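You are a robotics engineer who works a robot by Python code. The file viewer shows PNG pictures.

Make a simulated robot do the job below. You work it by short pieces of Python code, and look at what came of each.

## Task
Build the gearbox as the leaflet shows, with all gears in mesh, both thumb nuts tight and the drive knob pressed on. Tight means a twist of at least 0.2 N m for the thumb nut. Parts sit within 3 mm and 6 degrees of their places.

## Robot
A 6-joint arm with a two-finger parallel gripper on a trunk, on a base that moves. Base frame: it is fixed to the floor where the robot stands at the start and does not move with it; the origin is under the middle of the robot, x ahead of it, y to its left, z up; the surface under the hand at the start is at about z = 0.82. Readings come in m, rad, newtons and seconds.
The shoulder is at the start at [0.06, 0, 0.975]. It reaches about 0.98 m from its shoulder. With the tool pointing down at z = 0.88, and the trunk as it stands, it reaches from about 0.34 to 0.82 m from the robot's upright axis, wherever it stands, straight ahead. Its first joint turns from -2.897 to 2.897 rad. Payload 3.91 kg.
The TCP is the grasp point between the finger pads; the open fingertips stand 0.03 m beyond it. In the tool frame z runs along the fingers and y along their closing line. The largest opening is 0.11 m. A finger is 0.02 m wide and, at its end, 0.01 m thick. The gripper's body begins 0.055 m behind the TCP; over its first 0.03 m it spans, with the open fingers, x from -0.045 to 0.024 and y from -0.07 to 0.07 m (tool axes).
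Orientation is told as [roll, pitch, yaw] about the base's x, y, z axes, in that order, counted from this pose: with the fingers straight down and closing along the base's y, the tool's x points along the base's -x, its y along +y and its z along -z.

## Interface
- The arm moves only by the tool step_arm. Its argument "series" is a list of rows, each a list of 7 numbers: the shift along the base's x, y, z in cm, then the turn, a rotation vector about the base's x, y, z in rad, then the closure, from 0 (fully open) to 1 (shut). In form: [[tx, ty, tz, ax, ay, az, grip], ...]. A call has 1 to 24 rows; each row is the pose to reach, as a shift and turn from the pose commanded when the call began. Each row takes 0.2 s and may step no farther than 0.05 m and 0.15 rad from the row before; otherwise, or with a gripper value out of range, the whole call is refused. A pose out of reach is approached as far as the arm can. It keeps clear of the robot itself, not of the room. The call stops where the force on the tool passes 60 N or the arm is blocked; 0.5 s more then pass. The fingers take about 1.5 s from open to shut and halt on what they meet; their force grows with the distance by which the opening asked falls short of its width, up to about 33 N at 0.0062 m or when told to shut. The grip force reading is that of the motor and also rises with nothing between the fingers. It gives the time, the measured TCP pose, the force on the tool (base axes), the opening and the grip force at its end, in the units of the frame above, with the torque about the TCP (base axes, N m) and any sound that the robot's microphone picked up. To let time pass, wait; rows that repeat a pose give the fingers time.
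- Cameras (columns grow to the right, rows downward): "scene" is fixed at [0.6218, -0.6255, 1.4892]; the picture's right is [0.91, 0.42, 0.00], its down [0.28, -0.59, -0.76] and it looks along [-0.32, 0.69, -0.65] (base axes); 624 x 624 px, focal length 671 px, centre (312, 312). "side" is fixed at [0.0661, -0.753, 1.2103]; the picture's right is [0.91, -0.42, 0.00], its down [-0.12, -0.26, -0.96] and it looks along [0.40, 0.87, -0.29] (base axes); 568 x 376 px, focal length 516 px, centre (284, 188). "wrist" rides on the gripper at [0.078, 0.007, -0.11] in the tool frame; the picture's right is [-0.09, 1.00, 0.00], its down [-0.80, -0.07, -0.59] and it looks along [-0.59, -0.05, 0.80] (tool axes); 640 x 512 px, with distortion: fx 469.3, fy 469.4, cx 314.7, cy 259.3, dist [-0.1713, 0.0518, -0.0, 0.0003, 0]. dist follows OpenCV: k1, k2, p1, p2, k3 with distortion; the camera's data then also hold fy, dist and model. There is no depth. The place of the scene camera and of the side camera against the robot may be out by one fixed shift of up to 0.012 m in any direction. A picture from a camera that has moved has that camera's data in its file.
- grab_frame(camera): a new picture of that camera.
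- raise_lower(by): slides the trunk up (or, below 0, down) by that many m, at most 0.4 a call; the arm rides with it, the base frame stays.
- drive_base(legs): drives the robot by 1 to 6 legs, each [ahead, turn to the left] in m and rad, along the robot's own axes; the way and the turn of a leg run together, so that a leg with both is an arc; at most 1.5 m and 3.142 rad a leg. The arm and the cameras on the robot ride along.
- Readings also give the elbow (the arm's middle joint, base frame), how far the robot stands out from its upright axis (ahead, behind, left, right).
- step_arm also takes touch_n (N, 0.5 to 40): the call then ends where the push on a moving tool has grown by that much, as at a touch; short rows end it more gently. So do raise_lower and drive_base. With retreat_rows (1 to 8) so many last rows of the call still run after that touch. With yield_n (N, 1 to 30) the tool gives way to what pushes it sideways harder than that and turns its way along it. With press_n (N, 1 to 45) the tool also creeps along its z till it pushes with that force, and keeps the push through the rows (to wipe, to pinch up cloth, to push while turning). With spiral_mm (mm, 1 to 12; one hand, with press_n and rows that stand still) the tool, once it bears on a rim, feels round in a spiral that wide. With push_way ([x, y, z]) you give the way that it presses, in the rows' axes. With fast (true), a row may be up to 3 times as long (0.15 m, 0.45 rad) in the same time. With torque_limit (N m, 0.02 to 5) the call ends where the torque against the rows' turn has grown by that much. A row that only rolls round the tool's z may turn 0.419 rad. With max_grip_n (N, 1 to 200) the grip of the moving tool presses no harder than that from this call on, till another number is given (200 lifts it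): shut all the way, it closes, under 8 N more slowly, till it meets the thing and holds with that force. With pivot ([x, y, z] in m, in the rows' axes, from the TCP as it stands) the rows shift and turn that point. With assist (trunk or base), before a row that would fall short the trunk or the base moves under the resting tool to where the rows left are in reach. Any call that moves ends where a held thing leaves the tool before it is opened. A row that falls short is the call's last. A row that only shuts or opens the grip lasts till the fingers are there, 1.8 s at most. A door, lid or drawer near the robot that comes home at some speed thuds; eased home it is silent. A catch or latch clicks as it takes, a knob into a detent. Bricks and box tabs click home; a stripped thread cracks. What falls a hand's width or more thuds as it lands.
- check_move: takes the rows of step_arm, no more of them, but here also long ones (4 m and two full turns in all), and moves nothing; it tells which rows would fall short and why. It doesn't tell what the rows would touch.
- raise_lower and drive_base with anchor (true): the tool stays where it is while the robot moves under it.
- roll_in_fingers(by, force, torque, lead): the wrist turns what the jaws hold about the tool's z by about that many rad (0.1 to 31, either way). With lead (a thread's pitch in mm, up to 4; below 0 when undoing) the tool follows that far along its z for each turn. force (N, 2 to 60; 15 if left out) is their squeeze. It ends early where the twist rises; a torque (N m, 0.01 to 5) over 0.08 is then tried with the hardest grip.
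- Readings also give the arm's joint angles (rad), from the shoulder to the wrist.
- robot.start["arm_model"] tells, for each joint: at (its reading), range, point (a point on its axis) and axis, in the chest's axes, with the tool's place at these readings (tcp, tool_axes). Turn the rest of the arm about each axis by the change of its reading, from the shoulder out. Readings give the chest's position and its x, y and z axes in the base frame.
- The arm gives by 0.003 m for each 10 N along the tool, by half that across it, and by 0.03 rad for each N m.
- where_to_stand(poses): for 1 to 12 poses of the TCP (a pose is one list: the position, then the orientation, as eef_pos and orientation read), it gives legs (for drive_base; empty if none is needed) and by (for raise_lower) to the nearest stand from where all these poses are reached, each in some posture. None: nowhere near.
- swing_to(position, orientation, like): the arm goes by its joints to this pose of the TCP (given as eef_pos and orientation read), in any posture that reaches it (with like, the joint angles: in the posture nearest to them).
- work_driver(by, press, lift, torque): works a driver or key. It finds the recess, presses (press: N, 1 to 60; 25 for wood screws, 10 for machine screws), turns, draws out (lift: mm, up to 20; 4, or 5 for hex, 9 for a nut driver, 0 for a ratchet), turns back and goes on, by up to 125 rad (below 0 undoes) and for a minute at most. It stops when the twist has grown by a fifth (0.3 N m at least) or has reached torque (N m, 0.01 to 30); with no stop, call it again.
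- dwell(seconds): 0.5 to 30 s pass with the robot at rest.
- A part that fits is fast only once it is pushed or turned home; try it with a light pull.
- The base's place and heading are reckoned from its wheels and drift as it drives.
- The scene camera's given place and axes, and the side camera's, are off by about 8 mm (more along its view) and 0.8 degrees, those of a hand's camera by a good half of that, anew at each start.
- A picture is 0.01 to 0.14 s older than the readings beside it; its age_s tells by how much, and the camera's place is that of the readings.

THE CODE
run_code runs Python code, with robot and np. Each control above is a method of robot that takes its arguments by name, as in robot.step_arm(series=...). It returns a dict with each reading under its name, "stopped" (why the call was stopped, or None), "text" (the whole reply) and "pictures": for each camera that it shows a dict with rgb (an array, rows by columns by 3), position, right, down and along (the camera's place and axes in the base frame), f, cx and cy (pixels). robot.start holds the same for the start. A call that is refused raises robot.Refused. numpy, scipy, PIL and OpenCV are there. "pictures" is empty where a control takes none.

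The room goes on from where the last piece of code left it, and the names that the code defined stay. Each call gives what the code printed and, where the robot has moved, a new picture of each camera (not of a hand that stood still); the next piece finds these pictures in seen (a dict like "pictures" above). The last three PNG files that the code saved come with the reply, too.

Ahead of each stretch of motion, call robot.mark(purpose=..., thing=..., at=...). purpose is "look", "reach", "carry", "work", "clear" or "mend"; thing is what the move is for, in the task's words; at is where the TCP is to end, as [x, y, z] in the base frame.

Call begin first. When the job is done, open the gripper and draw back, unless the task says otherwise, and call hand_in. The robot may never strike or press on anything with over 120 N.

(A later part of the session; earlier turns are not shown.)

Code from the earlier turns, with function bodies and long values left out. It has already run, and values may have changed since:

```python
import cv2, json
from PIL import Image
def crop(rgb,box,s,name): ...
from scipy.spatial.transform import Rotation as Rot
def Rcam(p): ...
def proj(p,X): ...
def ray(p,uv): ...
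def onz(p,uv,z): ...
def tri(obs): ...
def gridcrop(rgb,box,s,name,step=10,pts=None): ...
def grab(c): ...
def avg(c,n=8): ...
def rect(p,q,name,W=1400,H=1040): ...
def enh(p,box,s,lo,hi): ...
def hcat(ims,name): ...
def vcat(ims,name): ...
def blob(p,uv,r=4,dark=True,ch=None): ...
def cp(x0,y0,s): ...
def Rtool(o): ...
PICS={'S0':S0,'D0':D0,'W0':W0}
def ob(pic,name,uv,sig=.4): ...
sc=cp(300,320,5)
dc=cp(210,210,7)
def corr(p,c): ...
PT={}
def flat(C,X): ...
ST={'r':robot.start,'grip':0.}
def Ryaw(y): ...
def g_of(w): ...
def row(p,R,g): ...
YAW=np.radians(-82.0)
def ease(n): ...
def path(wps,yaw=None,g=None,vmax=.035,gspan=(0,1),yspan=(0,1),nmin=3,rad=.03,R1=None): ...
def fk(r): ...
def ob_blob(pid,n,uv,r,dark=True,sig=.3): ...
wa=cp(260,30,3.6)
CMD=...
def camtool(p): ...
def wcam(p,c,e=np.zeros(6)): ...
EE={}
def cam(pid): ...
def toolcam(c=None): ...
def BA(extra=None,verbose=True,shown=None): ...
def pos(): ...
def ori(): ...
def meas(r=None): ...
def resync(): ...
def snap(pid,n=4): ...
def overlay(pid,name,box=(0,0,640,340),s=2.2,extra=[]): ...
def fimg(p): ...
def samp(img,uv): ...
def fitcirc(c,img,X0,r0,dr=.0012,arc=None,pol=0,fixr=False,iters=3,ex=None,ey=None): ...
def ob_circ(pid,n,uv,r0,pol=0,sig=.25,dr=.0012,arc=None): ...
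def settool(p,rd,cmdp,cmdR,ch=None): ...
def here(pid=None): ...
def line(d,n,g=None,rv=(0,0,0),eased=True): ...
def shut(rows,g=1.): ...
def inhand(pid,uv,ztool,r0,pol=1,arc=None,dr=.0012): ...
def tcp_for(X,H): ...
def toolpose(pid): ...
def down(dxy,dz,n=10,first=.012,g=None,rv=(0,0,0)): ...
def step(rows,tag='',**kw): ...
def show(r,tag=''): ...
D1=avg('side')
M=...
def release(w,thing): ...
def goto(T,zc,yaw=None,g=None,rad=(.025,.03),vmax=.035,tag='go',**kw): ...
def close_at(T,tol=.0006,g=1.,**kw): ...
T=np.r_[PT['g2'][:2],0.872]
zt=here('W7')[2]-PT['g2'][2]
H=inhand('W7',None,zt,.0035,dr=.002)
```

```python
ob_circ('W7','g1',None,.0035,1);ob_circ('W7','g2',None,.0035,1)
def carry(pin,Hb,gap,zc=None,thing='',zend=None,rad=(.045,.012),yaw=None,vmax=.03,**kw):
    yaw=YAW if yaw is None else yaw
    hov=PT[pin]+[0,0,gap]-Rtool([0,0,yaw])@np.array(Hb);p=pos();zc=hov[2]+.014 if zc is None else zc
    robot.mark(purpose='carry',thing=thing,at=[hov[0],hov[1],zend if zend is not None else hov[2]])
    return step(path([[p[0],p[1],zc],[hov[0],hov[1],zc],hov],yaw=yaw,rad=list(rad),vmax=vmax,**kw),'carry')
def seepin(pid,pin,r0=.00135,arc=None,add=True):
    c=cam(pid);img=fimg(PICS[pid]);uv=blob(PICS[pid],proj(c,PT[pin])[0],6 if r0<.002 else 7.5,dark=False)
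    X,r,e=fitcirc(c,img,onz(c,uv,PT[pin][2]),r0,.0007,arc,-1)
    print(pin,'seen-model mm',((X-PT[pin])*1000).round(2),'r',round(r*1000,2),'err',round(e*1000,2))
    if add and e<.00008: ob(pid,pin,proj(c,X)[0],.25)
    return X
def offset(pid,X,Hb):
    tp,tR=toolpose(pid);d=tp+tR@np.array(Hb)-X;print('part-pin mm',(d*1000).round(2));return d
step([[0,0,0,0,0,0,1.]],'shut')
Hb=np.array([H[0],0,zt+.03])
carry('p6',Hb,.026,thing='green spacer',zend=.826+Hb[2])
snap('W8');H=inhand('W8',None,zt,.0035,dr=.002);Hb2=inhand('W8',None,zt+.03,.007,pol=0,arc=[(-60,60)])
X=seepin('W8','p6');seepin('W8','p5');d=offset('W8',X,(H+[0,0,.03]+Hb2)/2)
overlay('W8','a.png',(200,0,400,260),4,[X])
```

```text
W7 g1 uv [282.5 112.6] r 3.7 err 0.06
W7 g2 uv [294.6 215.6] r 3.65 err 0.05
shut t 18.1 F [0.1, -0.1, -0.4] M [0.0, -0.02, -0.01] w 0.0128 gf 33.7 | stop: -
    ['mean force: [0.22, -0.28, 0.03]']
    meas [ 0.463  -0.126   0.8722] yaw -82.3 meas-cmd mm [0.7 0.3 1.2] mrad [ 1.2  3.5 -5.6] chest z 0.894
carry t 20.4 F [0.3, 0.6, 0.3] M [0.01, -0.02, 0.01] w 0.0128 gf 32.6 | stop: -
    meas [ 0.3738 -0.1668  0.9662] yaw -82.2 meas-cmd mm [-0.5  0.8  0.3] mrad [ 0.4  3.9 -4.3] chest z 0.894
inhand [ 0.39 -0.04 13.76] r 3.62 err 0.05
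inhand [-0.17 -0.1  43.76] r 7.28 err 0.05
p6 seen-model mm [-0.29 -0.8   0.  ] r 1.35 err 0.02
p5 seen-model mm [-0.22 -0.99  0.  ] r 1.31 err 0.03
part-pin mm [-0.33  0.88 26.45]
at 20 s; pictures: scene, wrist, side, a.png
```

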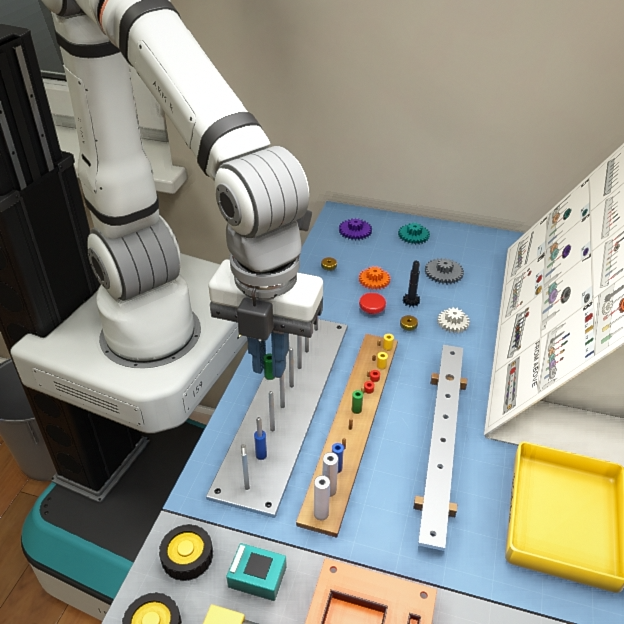

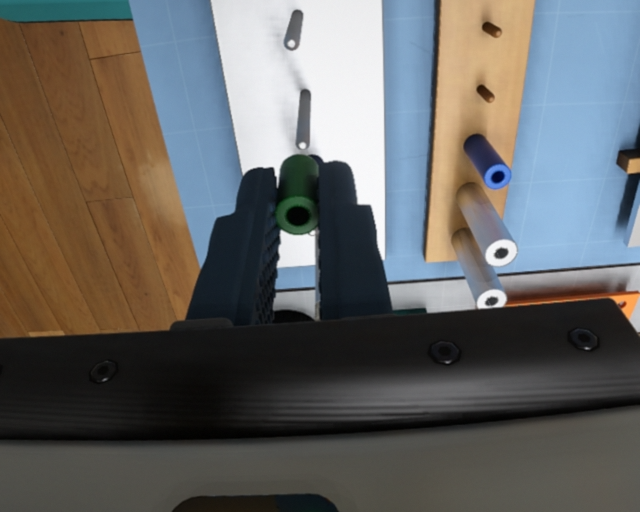

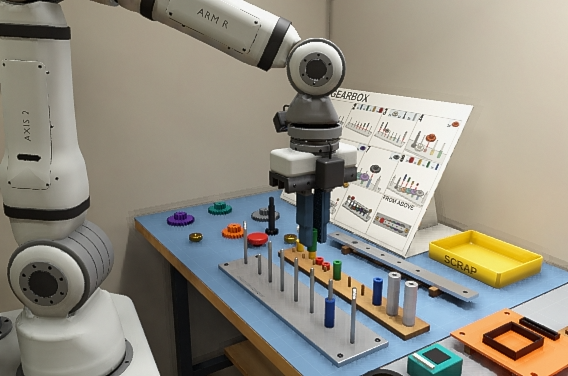

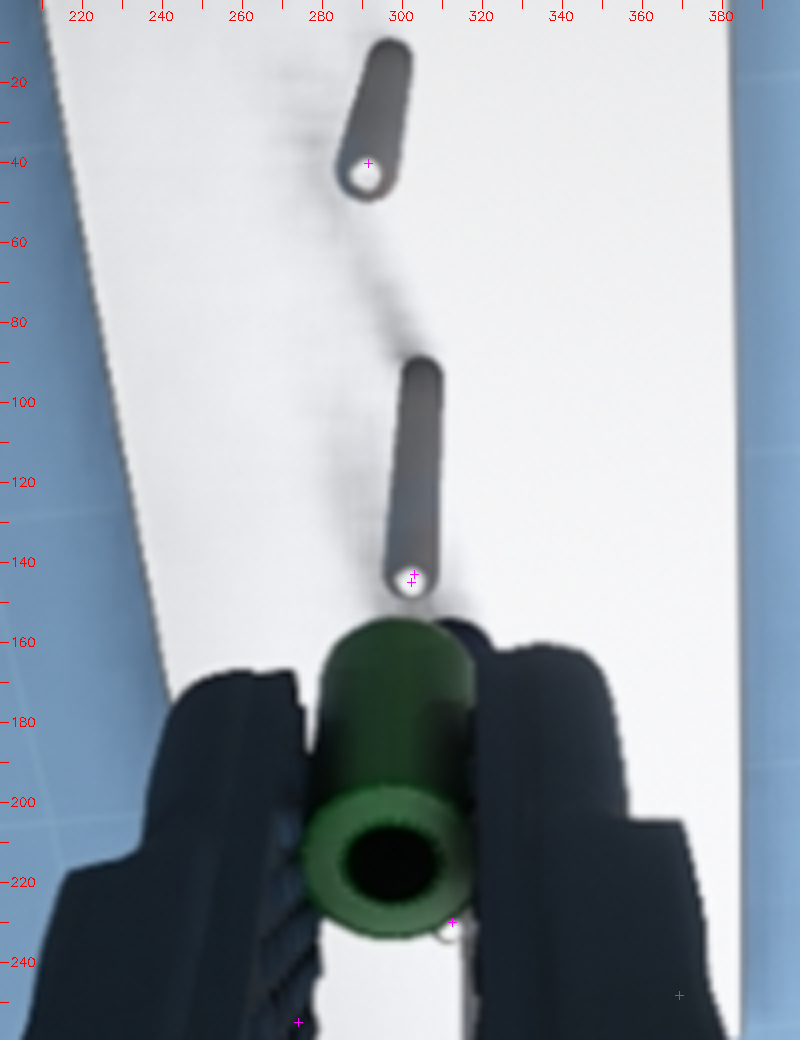

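```python
def seat(d,zbot,Hbz,touch=6,extra=.003,**kw):
    dz=meas()[0][2]-Hbz-zbot+extra
    r=step(down(-np.array(d[:2]),dz,int(max(3,min(14,dz/.008)))),'down',touch_n=touch,**kw)
    e=(meas()[0][2]-Hbz-zbot)*1000;print('bottom above seat mm',round(e,1));return e
e=seat(d,.826,zt+.03)
BA(flat,verbose=False)
for n,a,b,c in [('y1peg',sc(395,106),dc(584,272),wa(1348,452)),('y2peg',sc(370,183),dc(654,311),wa(1220,470)),('r1peg',sc(341,260),dc(731,349),wa(1090,495)),('r2peg',sc(311,346),dc(808,396),wa(957,517))]:
    X,er=tri([(cam('S0'),a),(cam('D0'),b),(cam('W1'),c)]);PT[n]=X;print(n,X,er)
for n in('y1','y2','r1','r2','p5','p4'): print(n,PT[n])
```

```text
down t 25.1 F [-1.1, 3.1, 1.0] M [0.05, -0.02, -0.02] w 0.0128 gf 33.5 | stop: stopped in row 12: the force on the tool changed by as much as was asked; the commanded pose now lies on the row's line, as far along as the tool got
    meas [ 0.3743 -0.1683  0.8703] yaw -82.2 meas-cmd mm [-0.2  0.1  0. ] mrad [ 2.5  4.  -3.5] chest z 0.894
bottom above seat mm 0.5
y1peg [0.4423 0.0324 0.8341] [array([0. , 0.3]), array([ 0.2, -0.2]), array([ 0.4, -0.7])]
y2peg [0.4461 0.0004 0.8345] [array([-0.2, -0. ]), array([0.1, 0.2]), array([0.5, 0.3])]
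r1peg [ 0.4499 -0.0327  0.8369] [array([-0.2, -0.2]), array([-0.1,  0.3]), array([0.1, 0.7])]
r2peg [ 0.4537 -0.0645  0.837 ] [array([-0.1, -0.6]), array([-0. ,  0.5]), array([-0.1,  0.8])]
y1 [0.4559 0.0321 0.848 ]
y2 [ 0.4605 -0.0065  0.8482]
r1 [ 0.46   -0.033   0.8378]
r2 [ 0.46   -0.0558  0.838 ]
p5 [ 0.3686 -0.1277  0.8961]
p4 [ 0.3637 -0.09    0.8956]
at 25 s; pictures: scene, wrist, side
```

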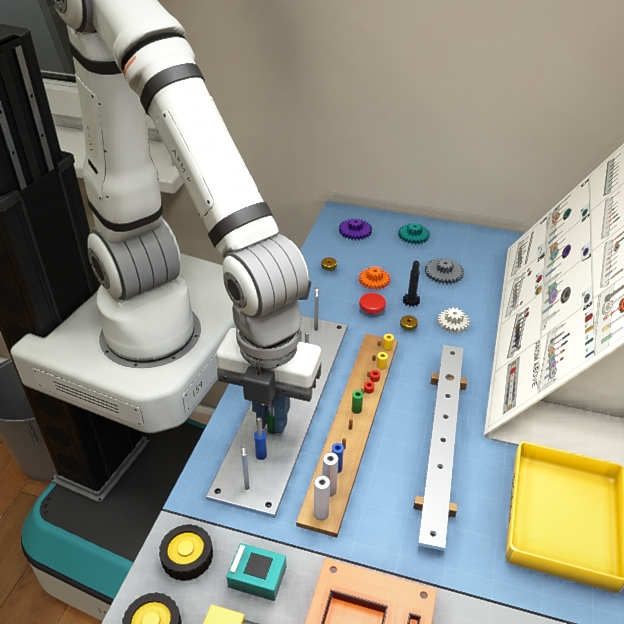

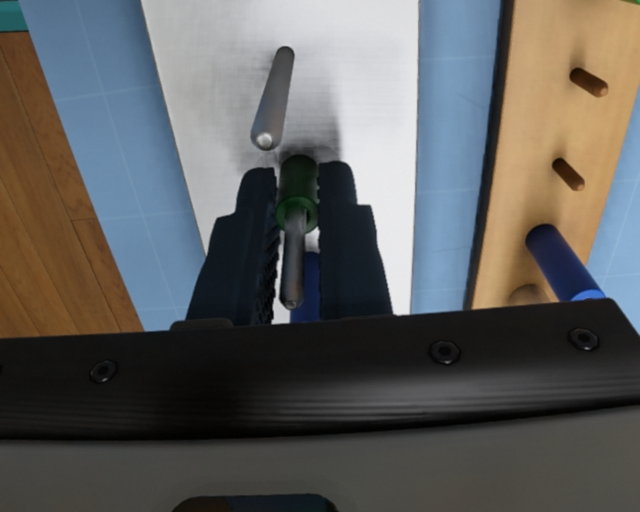

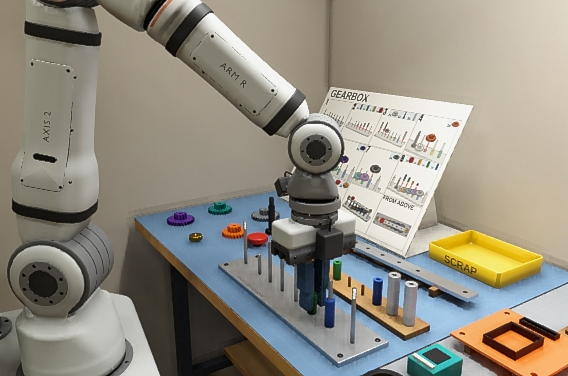

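```python
release(.028,'green spacer')
T=np.r_[PT['y2'][:2],0.8680]
robot.mark(purpose='reach',thing='yellow spacer',at=T.tolist())
goto(T-[0.0003,0.0002,.001],0.955,YAW,rad=(.022,.04))
snap('W9');zt=here('W9')[2]-PT['y2'][2];H=inhand('W9',None,zt,.0035,dr=.002)
overlay('W9','a.png',(180,40,420,320),4)
```

```text
open t 25.7 F [-0.7, -0.6, 0.3] M [-0.02, 0.01, -0.03] w 0.0275 gf 0.0 | stop: -
    ['mean force: [-0.71, 1.42, 0.67]']
    meas [ 0.3751 -0.169   0.8691] yaw -82.2 meas-cmd mm [ 0.6 -0.6 -1.2] mrad [ 2.5  4.  -3.5] chest z 0.894
go t 28.8 F [0.6, 0.4, -0.2] M [0.01, 0.01, 0.03] w 0.0275 gf 0.1 | stop: -
    meas [ 0.4613 -0.0072  0.8656] yaw -82.2 meas-cmd mm [ 1.1 -0.4 -1.4] mrad [ 2.7  6.8 -4.1] chest z 0.894
inhand [ 2.3   0.77 17.47] r 3.51 err 0.02
at 29 s; pictures: scene, wrist, side, a.png
```

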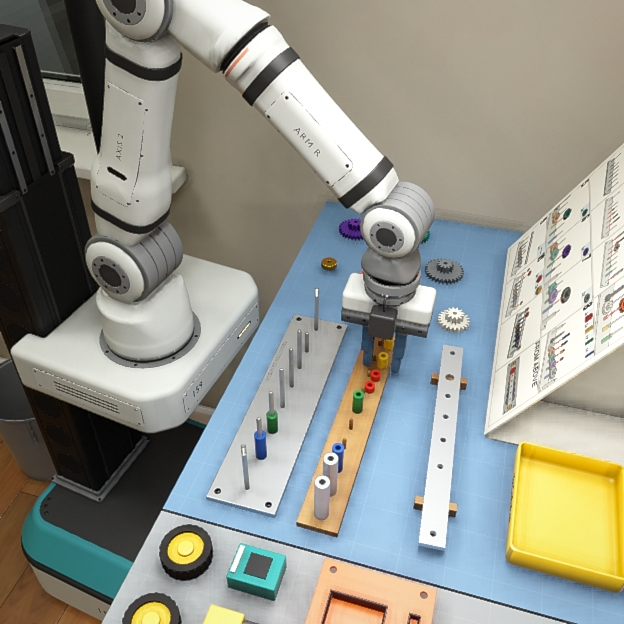

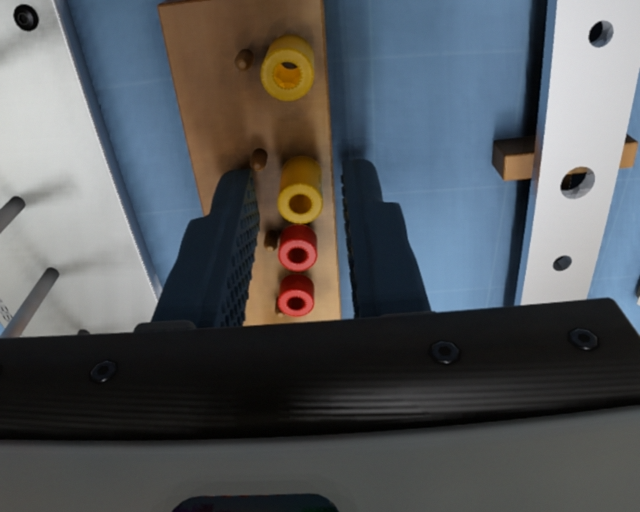

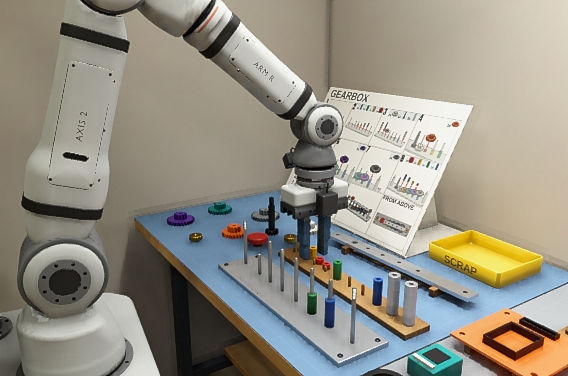

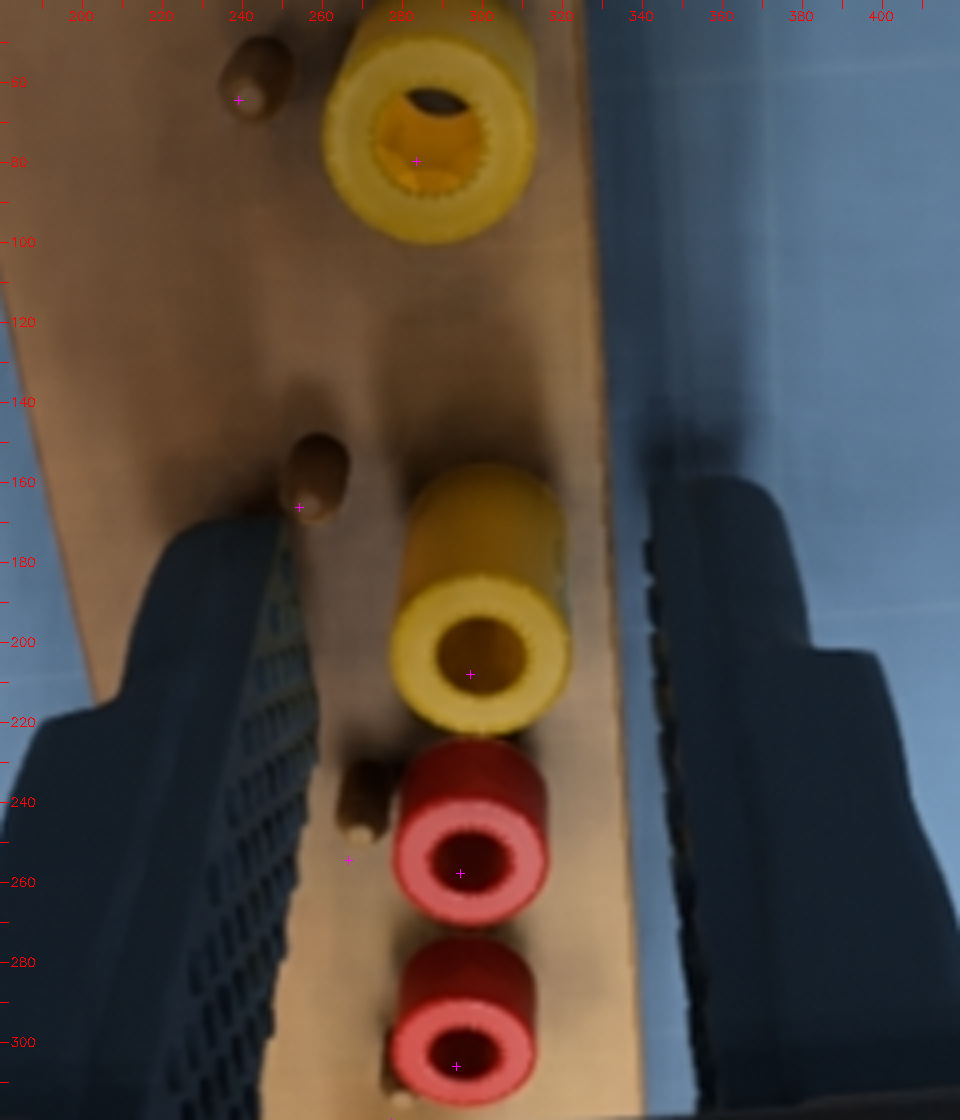

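```python
for n,uv,r0 in [('y1',(286.5,74.5),.0035),('y2',(299.8,203.3),.0035),('r1',(297,254.5),.0035),('r2',(295.5,303),.0035),('h1',(600.5,34),.0035),('h3',(562,263),.0035),('h2',(577,183),.0065),('sB',(26,17),.0038)]: ob_circ('W9',n,uv,r0,1 if n!='h2' else 0)
BA(flat,shown=['y1','y2','r1','r2','p1','p2','p3','p4','p5','h1','h2'])
zt=here('W9')[2]-PT['y2'][2];H=inhand('W9',None,zt,.0035,dr=.003)
tp,tR=toolpose('W9');d=tR@np.array([H[0],H[1],0])+[0,0,.002];print(d)
step([list(d*100)+[0,0,0,ST['grip']],list(d*100)+[0,0,0,1.]],'shut')
snap('W10');zt=here('W10')[2]-PT['y2'][2];H=inhand('W10',None,zt,.0035,dr=.003)
```

```text
W9 y1 uv [286.5  75.6] r 3.77 err 0.08
W9 y2 uv [299.9 203.8] r 3.51 err 0.02
W9 r1 uv [297.1 255.2] r 3.6 err 0.04
W9 r2 uv [295.6 303.1] r 3.48 err 0.03
W9 h1 uv [600.6  33.7] r 3.64 err 0.02
W9 h3 uv [561.8 262.9] r 3.58 err 0.03
W9 h2 uv [577.4 182.7] r 6.02 err 0.04
W9 sB uv [25.6 17.4] r 3.92 err 0.05
S0 rms 0.17  []
D0 rms 0.13  []
W0 rms 0.18 [-0.2  0.   0.   0.6  0.2 -0. ] []
W1 rms 0.14 [-0.2 -0.4  0.   0.   0.4  0.1] []
W2 rms 0.09 [-0.4 -0.  -0.5 -0.7  0.7  0.3] []
W3 rms 0.09 [ 0.1 -0.1  0.4 -0.2  1.1  1.1] []
W5 rms 0.1 [ 0.3 -0.2 -0.  -0.1 -0.5 -0.5] []
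W4 rms 0.06 [-0.   0.  -0.5  0.   0.6  0.2] []
W6 rms 0.05 [ 0.3  0.5  0.4 -0.2 -0.4 -0.2] []
W7 rms 0.02 [ 0.2 -0.1  0.1 -0.  -0.  -0.1] []
W8 rms 0.05 [ 0.1  0.6 -0.2  0.3 -0.1  0.1] []
W9 rms 0.05 [-0.2 -0.3  0.1 -0.1 -0.9 -0.6] []
W [-0.0055  0.004   0.0038  0.002  -0.0023 -0.0045] sd [0.0003 0.0003 0.0004 0.0012 0.0015 0.0014]
tool res [[-0.5, -0.2], [0.1, -0.5], [-0.0, 0.7], [-0.6, 0.9], [1.6, -0.0], [1.2, 0.3], [-1.3, 0.5], [-0.5, 0.0]]
y1 [0.4565 0.0328 0.8473] [0.4 0.4 0.6]
y2 [ 0.4611 -0.0058  0.8473] [0.3 0.4 0.5]
r1 [ 0.4606 -0.0325  0.8372] [0.3 0.4 0.5]
r2 [ 0.4605 -0.0553  0.8373] [0.3 0.4 0.5]
p1 [0.3479 0.0261 0.9044] [0.8 1.7 1.3]
p2 [ 0.3544 -0.0205  0.8612] [0.4 0.8 1.1]
p3 [ 0.3588 -0.0546  0.896 ] [0.4 0.6 1. ]
p4 [ 0.3638 -0.0898  0.8954] [0.4 0.5 1. ]
p5 [ 0.3686 -0.1277  0.8961] [0.2 0.3 0.6]
h1 [0.5441 0.0493 0.8378] [0.5 0.4 0.6]
h2 [0.5532 0.0022 0.8378] [0.5 0.4 0.6]
inhand [ 1.73  0.67 18.48] r 3.54 err 0.02
[0.0004 0.0018 0.002 ]
shut t 29.7 F [-0.7, -1.3, 0.5] M [0.02, 0.01, 0.0] w 0.0123 gf 33.1 | stop: -
    meas [ 0.4616 -0.0063  0.8676] yaw -82.2 meas-cmd mm [ 1.  -1.3 -1.4] mrad [ 2.1  4.7 -3.7] chest z 0.894
inhand [ 0.67 -0.28 20.45] r 3.58 err 0.04
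at 30 s; pictures: scene, wrist, side
```

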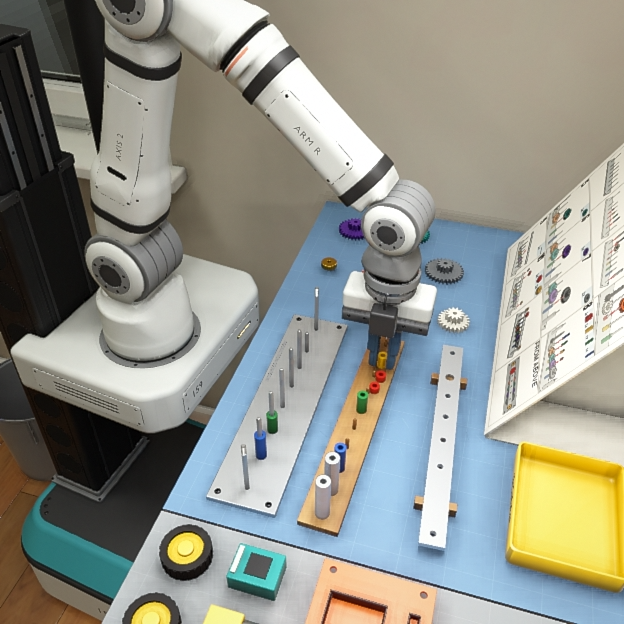

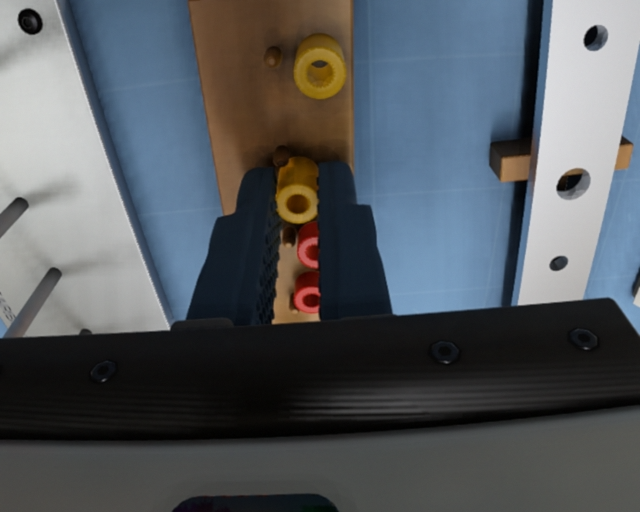

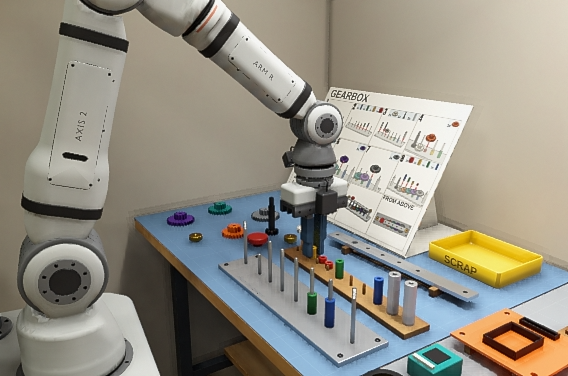

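```python
S1=avg('scene');D1=avg('side')
for k,p in(('S1',S1),('D1',D1)): PICS[k]=p
c9=cam('W9')
print('y1peg',tri([(c9,(242.6,63.6)),(cam('D0'),dc(584,272)),(cam('S0'),sc(395,106))]))
print('y2peg',tri([(c9,(258,165.5)),(cam('D0'),dc(654,311)),(cam('S0'),sc(370,183))]))
print('r1peg',tri([(c9,(270,247.5)),(cam('D0'),dc(731,349)),(cam('S0'),sc(341,260))]))
tips=[[.0092,-.0062,.03],[.0092,.0062,.03],[-.0092,-.0062,.03]]
gridcrop(PICS['W10']['rgb'],(220,20,380,320),4.2,'a.png',10,proj(toolcam(),tips))
tp,tR=toolpose('W10');Xt=[tp+tR@np.array([sx*.0092,sy*w,.03]) for sx in(-1,1) for sy in(-1,1) for w in(.0062,.0162)]
gridcrop(D1['rgb'],(275,225,365,285),12,'b.png',10,proj(cam('D1'),Xt))
```

```text
y1peg (array([0.4426, 0.0327, 0.8337]), [array([-1.9, -1.2]), array([ 0.2, -0.2]), array([0. , 0.4])])
y2peg (array([0.4467, 0.0006, 0.8344]), [array([-1.3, -0.7]), array([0.3, 0. ]), array([-0. , -0.1])])
r1peg (array([ 0.4507, -0.0311,  0.8358]), [array([-0.4,  1.2]), array([-0.2,  0.4]), array([ 0.5, -0.2])])
at 30 s; pictures: a.png, b.png
```

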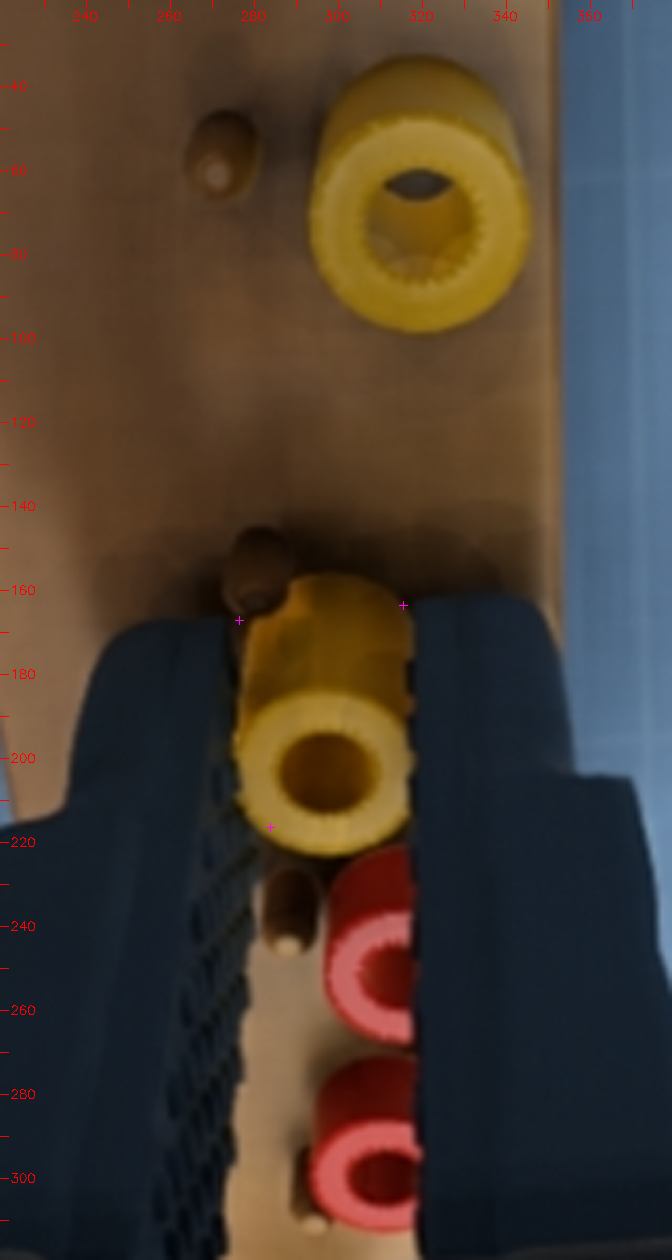

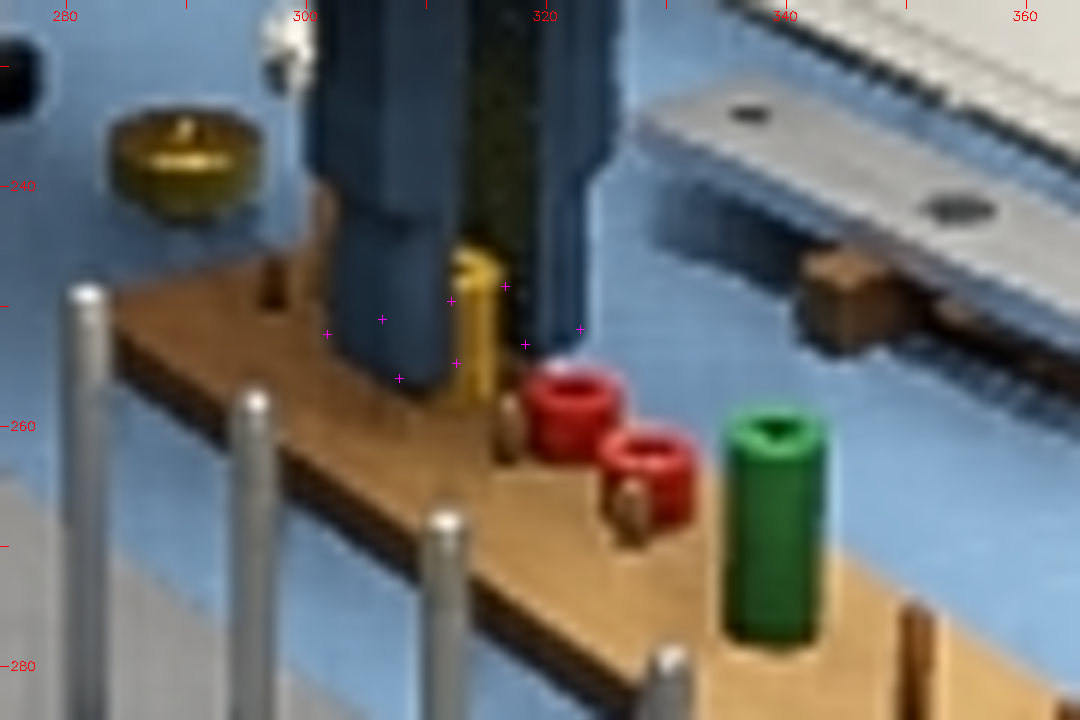

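```python
TIP=.033
BIAS=np.array([.0002,.0001,0])
def hovercheck(pid,pin,L,zt,r0=.0035,ro=.007,others=(),pr=.00135):
    snap(pid);H=inhand(pid,None,zt,r0,dr=.002)
    Hb=H+[0,0,L]
    if ro:
        Hb2=inhand(pid,proj(toolcam(),Hb)[0],zt+L,ro,pol=0,arc=[(-60,60)])
    X=seepin(pid,pin,pr)
    for o in others: seepin(pid,o,.002 if o in('p1','p8') else .00135)
    offset(pid,X,Hb)
    overlay(pid,'a.png',(200,0,400,260),4,[X])
    return Hb,X
def aim(pin,Hb,yaw=None):
    """command error (cmd - wanted) for a slow descent"""
    want=PT[pin]-Rtool([-.003,0.001,YAW if yaw is None else yaw])@Hb-BIAS
    d=pos()-want;print('cmd-want mm',(d[:2]*1000).round(2));return d
Hb=H+[0,0,.02]
carry('p5',Hb,.028,thing='yellow spacer',zend=.826+Hb[2])
Hb,X=hovercheck('W11','p5',.02,zt,others=['p4'])
BA(flat,verbose=False);print(PT['p5'],PT['p4'],EE['W11']*1000);d=aim('p5',Hb)
```

```text
carry t 32.6 F [0.5, 0.6, -0.5] M [0.01, 0.01, 0.01] w 0.0123 gf 32.7 | stop: -
    meas [ 0.3693 -0.1293  0.9634] yaw -82.3 meas-cmd mm [ 0.3 -1.  -1.1] mrad [ 2.5  5.1 -4.9] chest z 0.894
inhand [ 0.68 -0.28 20.45] r 3.45 err 0.02
inhand [ 0.49 -0.06 40.45] r 7.18 err 0.05
p5 seen-model mm [-0.32  0.19  0.  ] r 1.34 err 0.02
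p4 seen-model mm [-0.56 -0.38  0.  ] r 1.29 err 0.02
part-pin mm [-0.03 -1.15 26.76]
[ 0.3686 -0.1276  0.896 ] [ 0.3636 -0.0901  0.896 ] [ 0.26   -0.0705  0.049  -0.0524 -0.1538 -0.0594]
cmd-want mm [0.11 0.09]
at 33 s; pictures: scene, wrist, side, a.png
```

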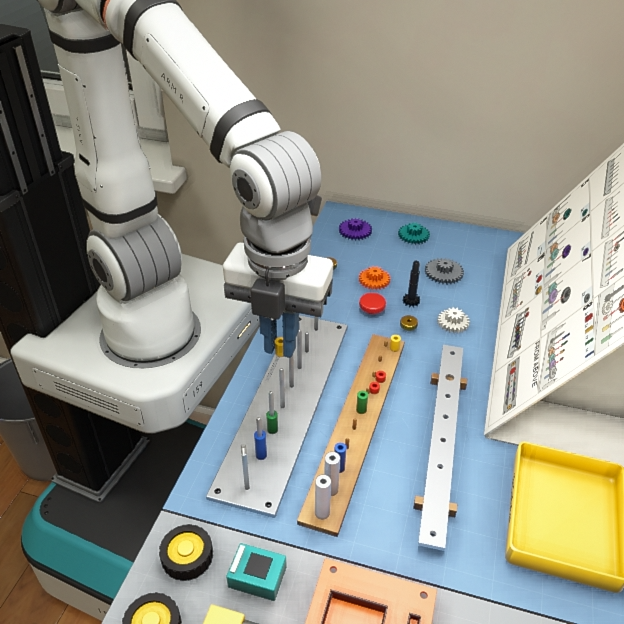

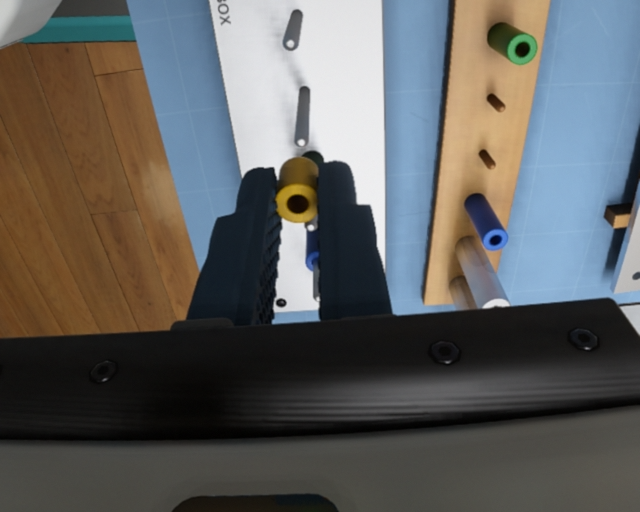

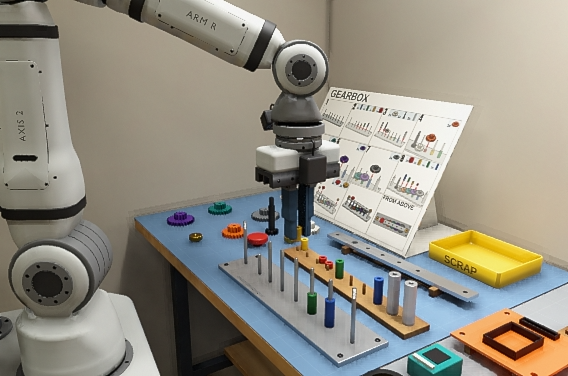

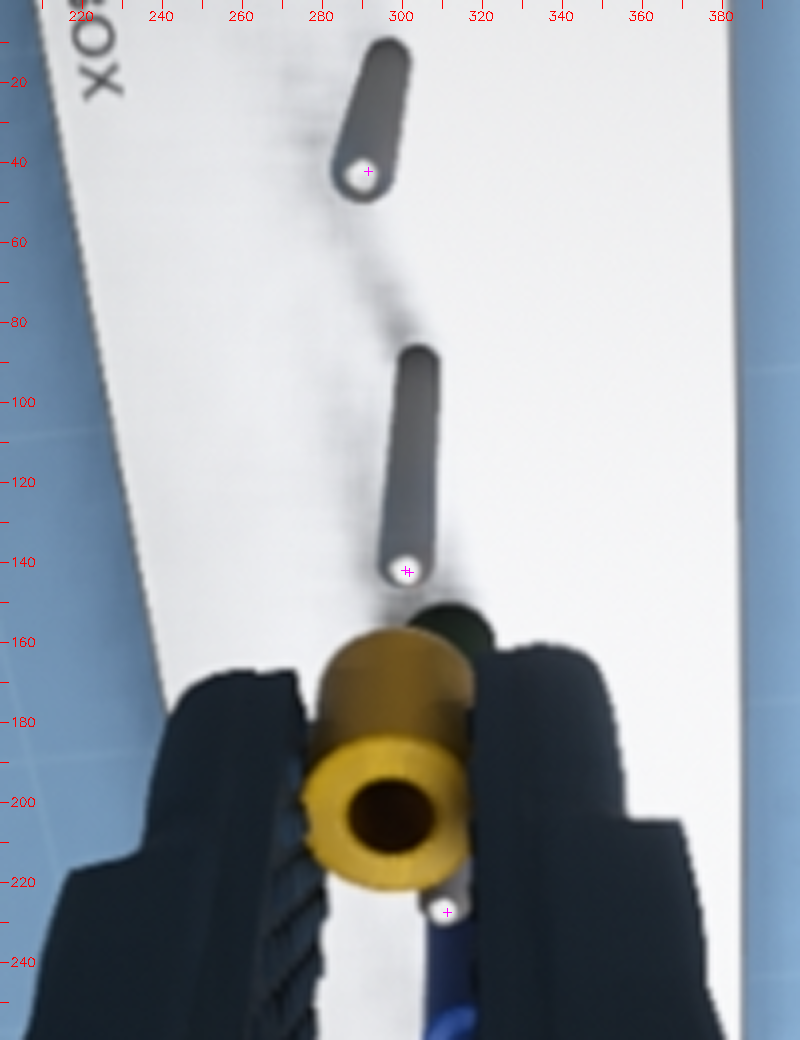

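```python
# rack parts moved: new names
S2=avg('scene');PICS['S2']=S2
seat([0,-.0005],.826,Hb[2])
c=cam('W11');img=fimg(PICS['W11'])
NP={}
for n,uv in [('g1',(521.5,49)),('b2',(495,239))]:
    X,r_,e=fitcirc(c,img,onz(c,uv,PT[n][2]),.0035,.0012,None,1);NP[n]=X;print(n,X,X-PT[n],r_,e)
c=cam('W10');img=fimg(PICS['W10'])
for n,uv,arc in [('y1',(319,71.5),None),('r1',(314.5,252),[(100,260)]),('r2',(311,299.5),[(80,280)])]:
    X,r_,e=fitcirc(c,img,onz(c,uv,PT[n][2]),.0035,.0012,arc,1,fixr=arc is not None);NP[n]=X;print(n,X,X-PT[n],r_,e)
c=cam('S2');img=fimg(S2)
for n,uv in [('y1',(395.5,338)),('r1',(381,374)),('r2',(375,385.5)),('g1',(362.5,395)),('b2',(340.5,448)),('s1',(332.5,459)),('s2',(323,482))]:
    q=blob(S2,uv,3.6,ch=None);X=onz(c,q,PT[n][2]);print('scene',n,X,(X-PT[n])*1000);NP.setdefault(n,X)
gridcrop(S2['rgb'],(340,325,420,425),10,'a.png',10,proj(c,list(NP.values())))
```

```text
down t 37.2 F [1.4, -2.7, 0.9] M [-0.06, 0.01, -0.02] w 0.0123 gf 33.1 | stop: stopped in row 12: the force on the tool changed by as much as was asked; the commanded pose now lies on the row's line, as far along as the tool got
    meas [ 0.3689 -0.1277  0.8704] yaw -82.2 meas-cmd mm [-0.1  0.1  0. ] mrad [-3.7 -0.5 -3.3] chest z 0.894
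bottom above seat mm 3.9
g1 [ 0.4643 -0.0925  0.8582] [0.006  0.0021 0.    ] 0.0034481104071020126 2.29808589458343e-05
b2 [ 0.4727 -0.1878  0.868 ] [0.0026 0.0016 0.    ] 0.0032945483408753835 2.299593026478257e-05
y1 [0.4658 0.0349 0.8473] [0.0094 0.0021 0.    ] 0.0037155261386577687 5.6044031350116616e-05
r1 [ 0.4676 -0.0306  0.8372] [0.0071 0.0019 0.    ] 0.0035 6.030635018553919e-05
r2 [ 0.4673 -0.0535  0.8373] [0.0068 0.0018 0.    ] 0.0035 2.7968965559695743e-05
scene y1 [0.4658 0.035  0.8473] [9.3631 2.1355 0.    ]
scene r1 [ 0.468  -0.0301  0.8372] [7.4685 2.3926 0.    ]
scene r2 [ 0.4672 -0.0528  0.8373] [6.7342 2.4749 0.    ]
scene g1 [ 0.4642 -0.0925  0.8582] [5.8385 2.0873 0.    ]
scene b2 [ 0.4727 -0.1875  0.868 ] [2.6503 1.9476 0.    ]
scene s1 [ 0.4756 -0.2192  0.8885] [1.6924 1.8126 0.    ]
scene s2 [ 0.4785 -0.2511  0.8885] [0.7692 1.5573 0.    ]
at 37 s; pictures: scene, wrist, side, a.png
```

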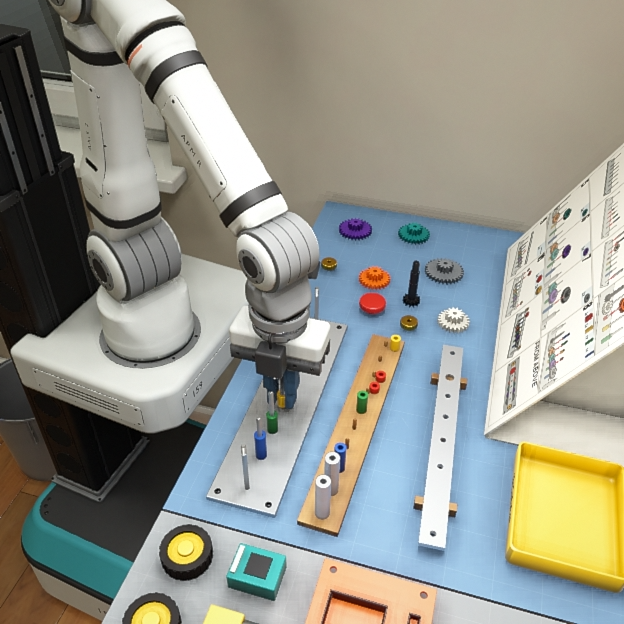

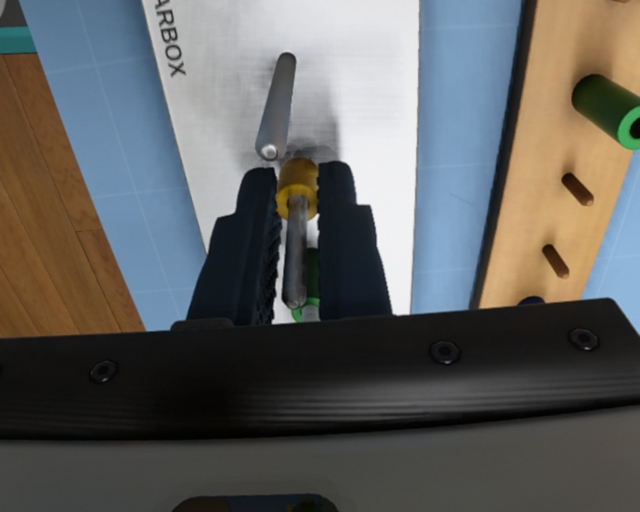

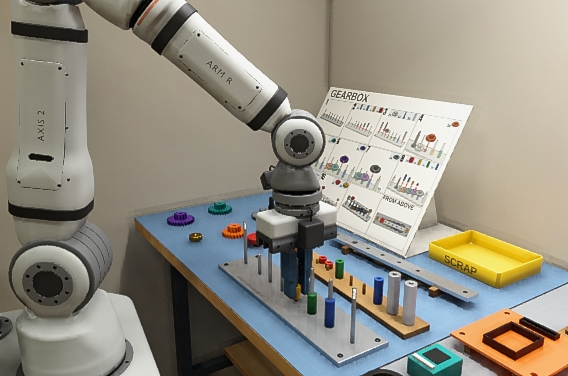

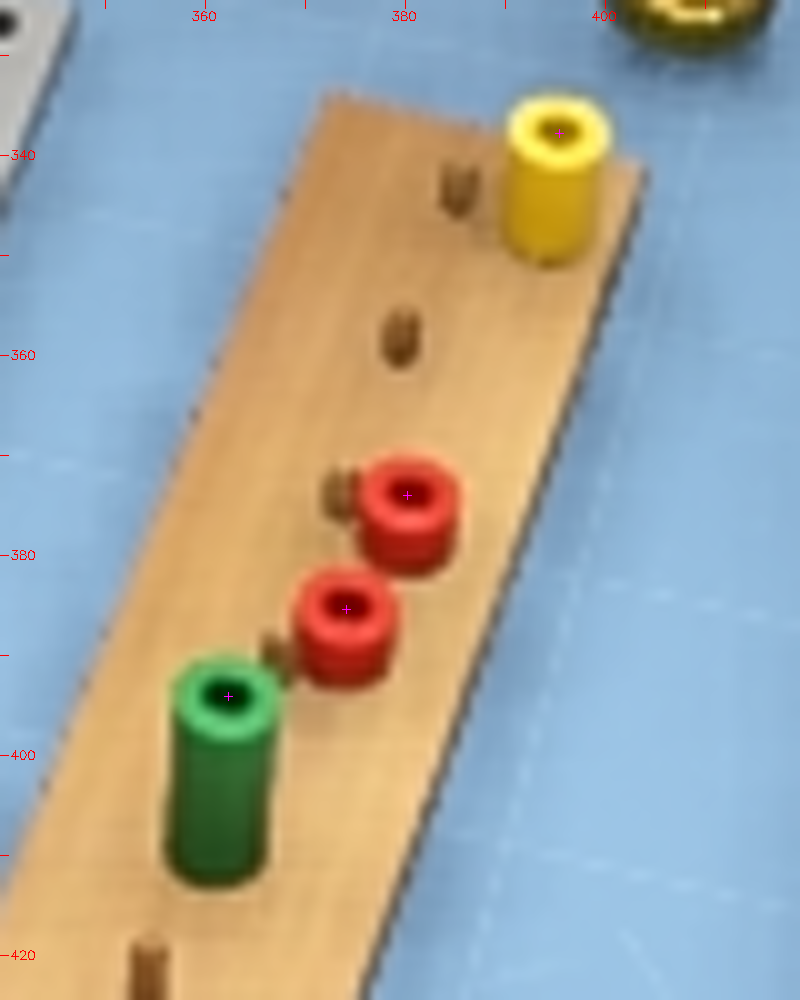

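```python
for n,X in NP.items():
    PT[n+'n']=X.copy()
dl=NP['r2']-PT['r2']
PT['r2pegn']=onz(c9,(280,313.5),.8358)+dl;PT['r1pegn']=onz(c9,(270,247.5),.8358)+NP['r1']-PT['r1']
print(PT['r2pegn']-PT['r2n'],PT['r1pegn']-PT['r1n'],PT['r1n']-PT['r2n'])
for n in list(NP): OLD=None
release(.026,'yellow spacer')
YR=np.radians(-117)
T=np.r_[PT['r2n'][:2],0.8625]
robot.mark(purpose='reach',thing='red spacer',at=T.tolist())
goto(T+[0,0,.016],0.957,YR,g=g_of(.026),rad=(.02,.04),yspan=(.25,.9))
snap('W12');overlay('W12','a.png',(180,40,420,320),4)
S3=avg('scene');gridcrop(S3['rgb'],(240,340,320,470),8,'b.png',10,proj(cam('S0'),[PT[p]*[1,1,0]+[0,0,z] for p,z in(('p5',.846),('p6',.856),('p7',.866))]))
```

```text
[-0.006  -0.0071 -0.0015] [-0.0097  0.0019 -0.0014] [ 0.0003  0.0229 -0.0001]
open t 37.8 F [0.1, -0.9, -0.4] M [0.02, -0.04, 0.03] w 0.0266 gf 0.0 | stop: -
    ['mean force: [0.15, -1.13, 0.22]']
    meas [ 0.3683 -0.1271  0.8699] yaw -82.2 meas-cmd mm [-0.7  0.7 -0.5] mrad [-3.2  1.1 -3.3] chest z 0.894
go t 40.4 F [0.0, 0.5, 0.6] M [-0.02, -0.01, 0.02] w 0.0266 gf 0.0 | stop: -
    meas [ 0.4666 -0.054   0.876 ] yaw -117.1 meas-cmd mm [-0.7 -0.5 -2.5] mrad [-2.1 -1.5 -2.5] chest z 0.894
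at 40 s; pictures: scene, wrist, side, a.png, b.png
```

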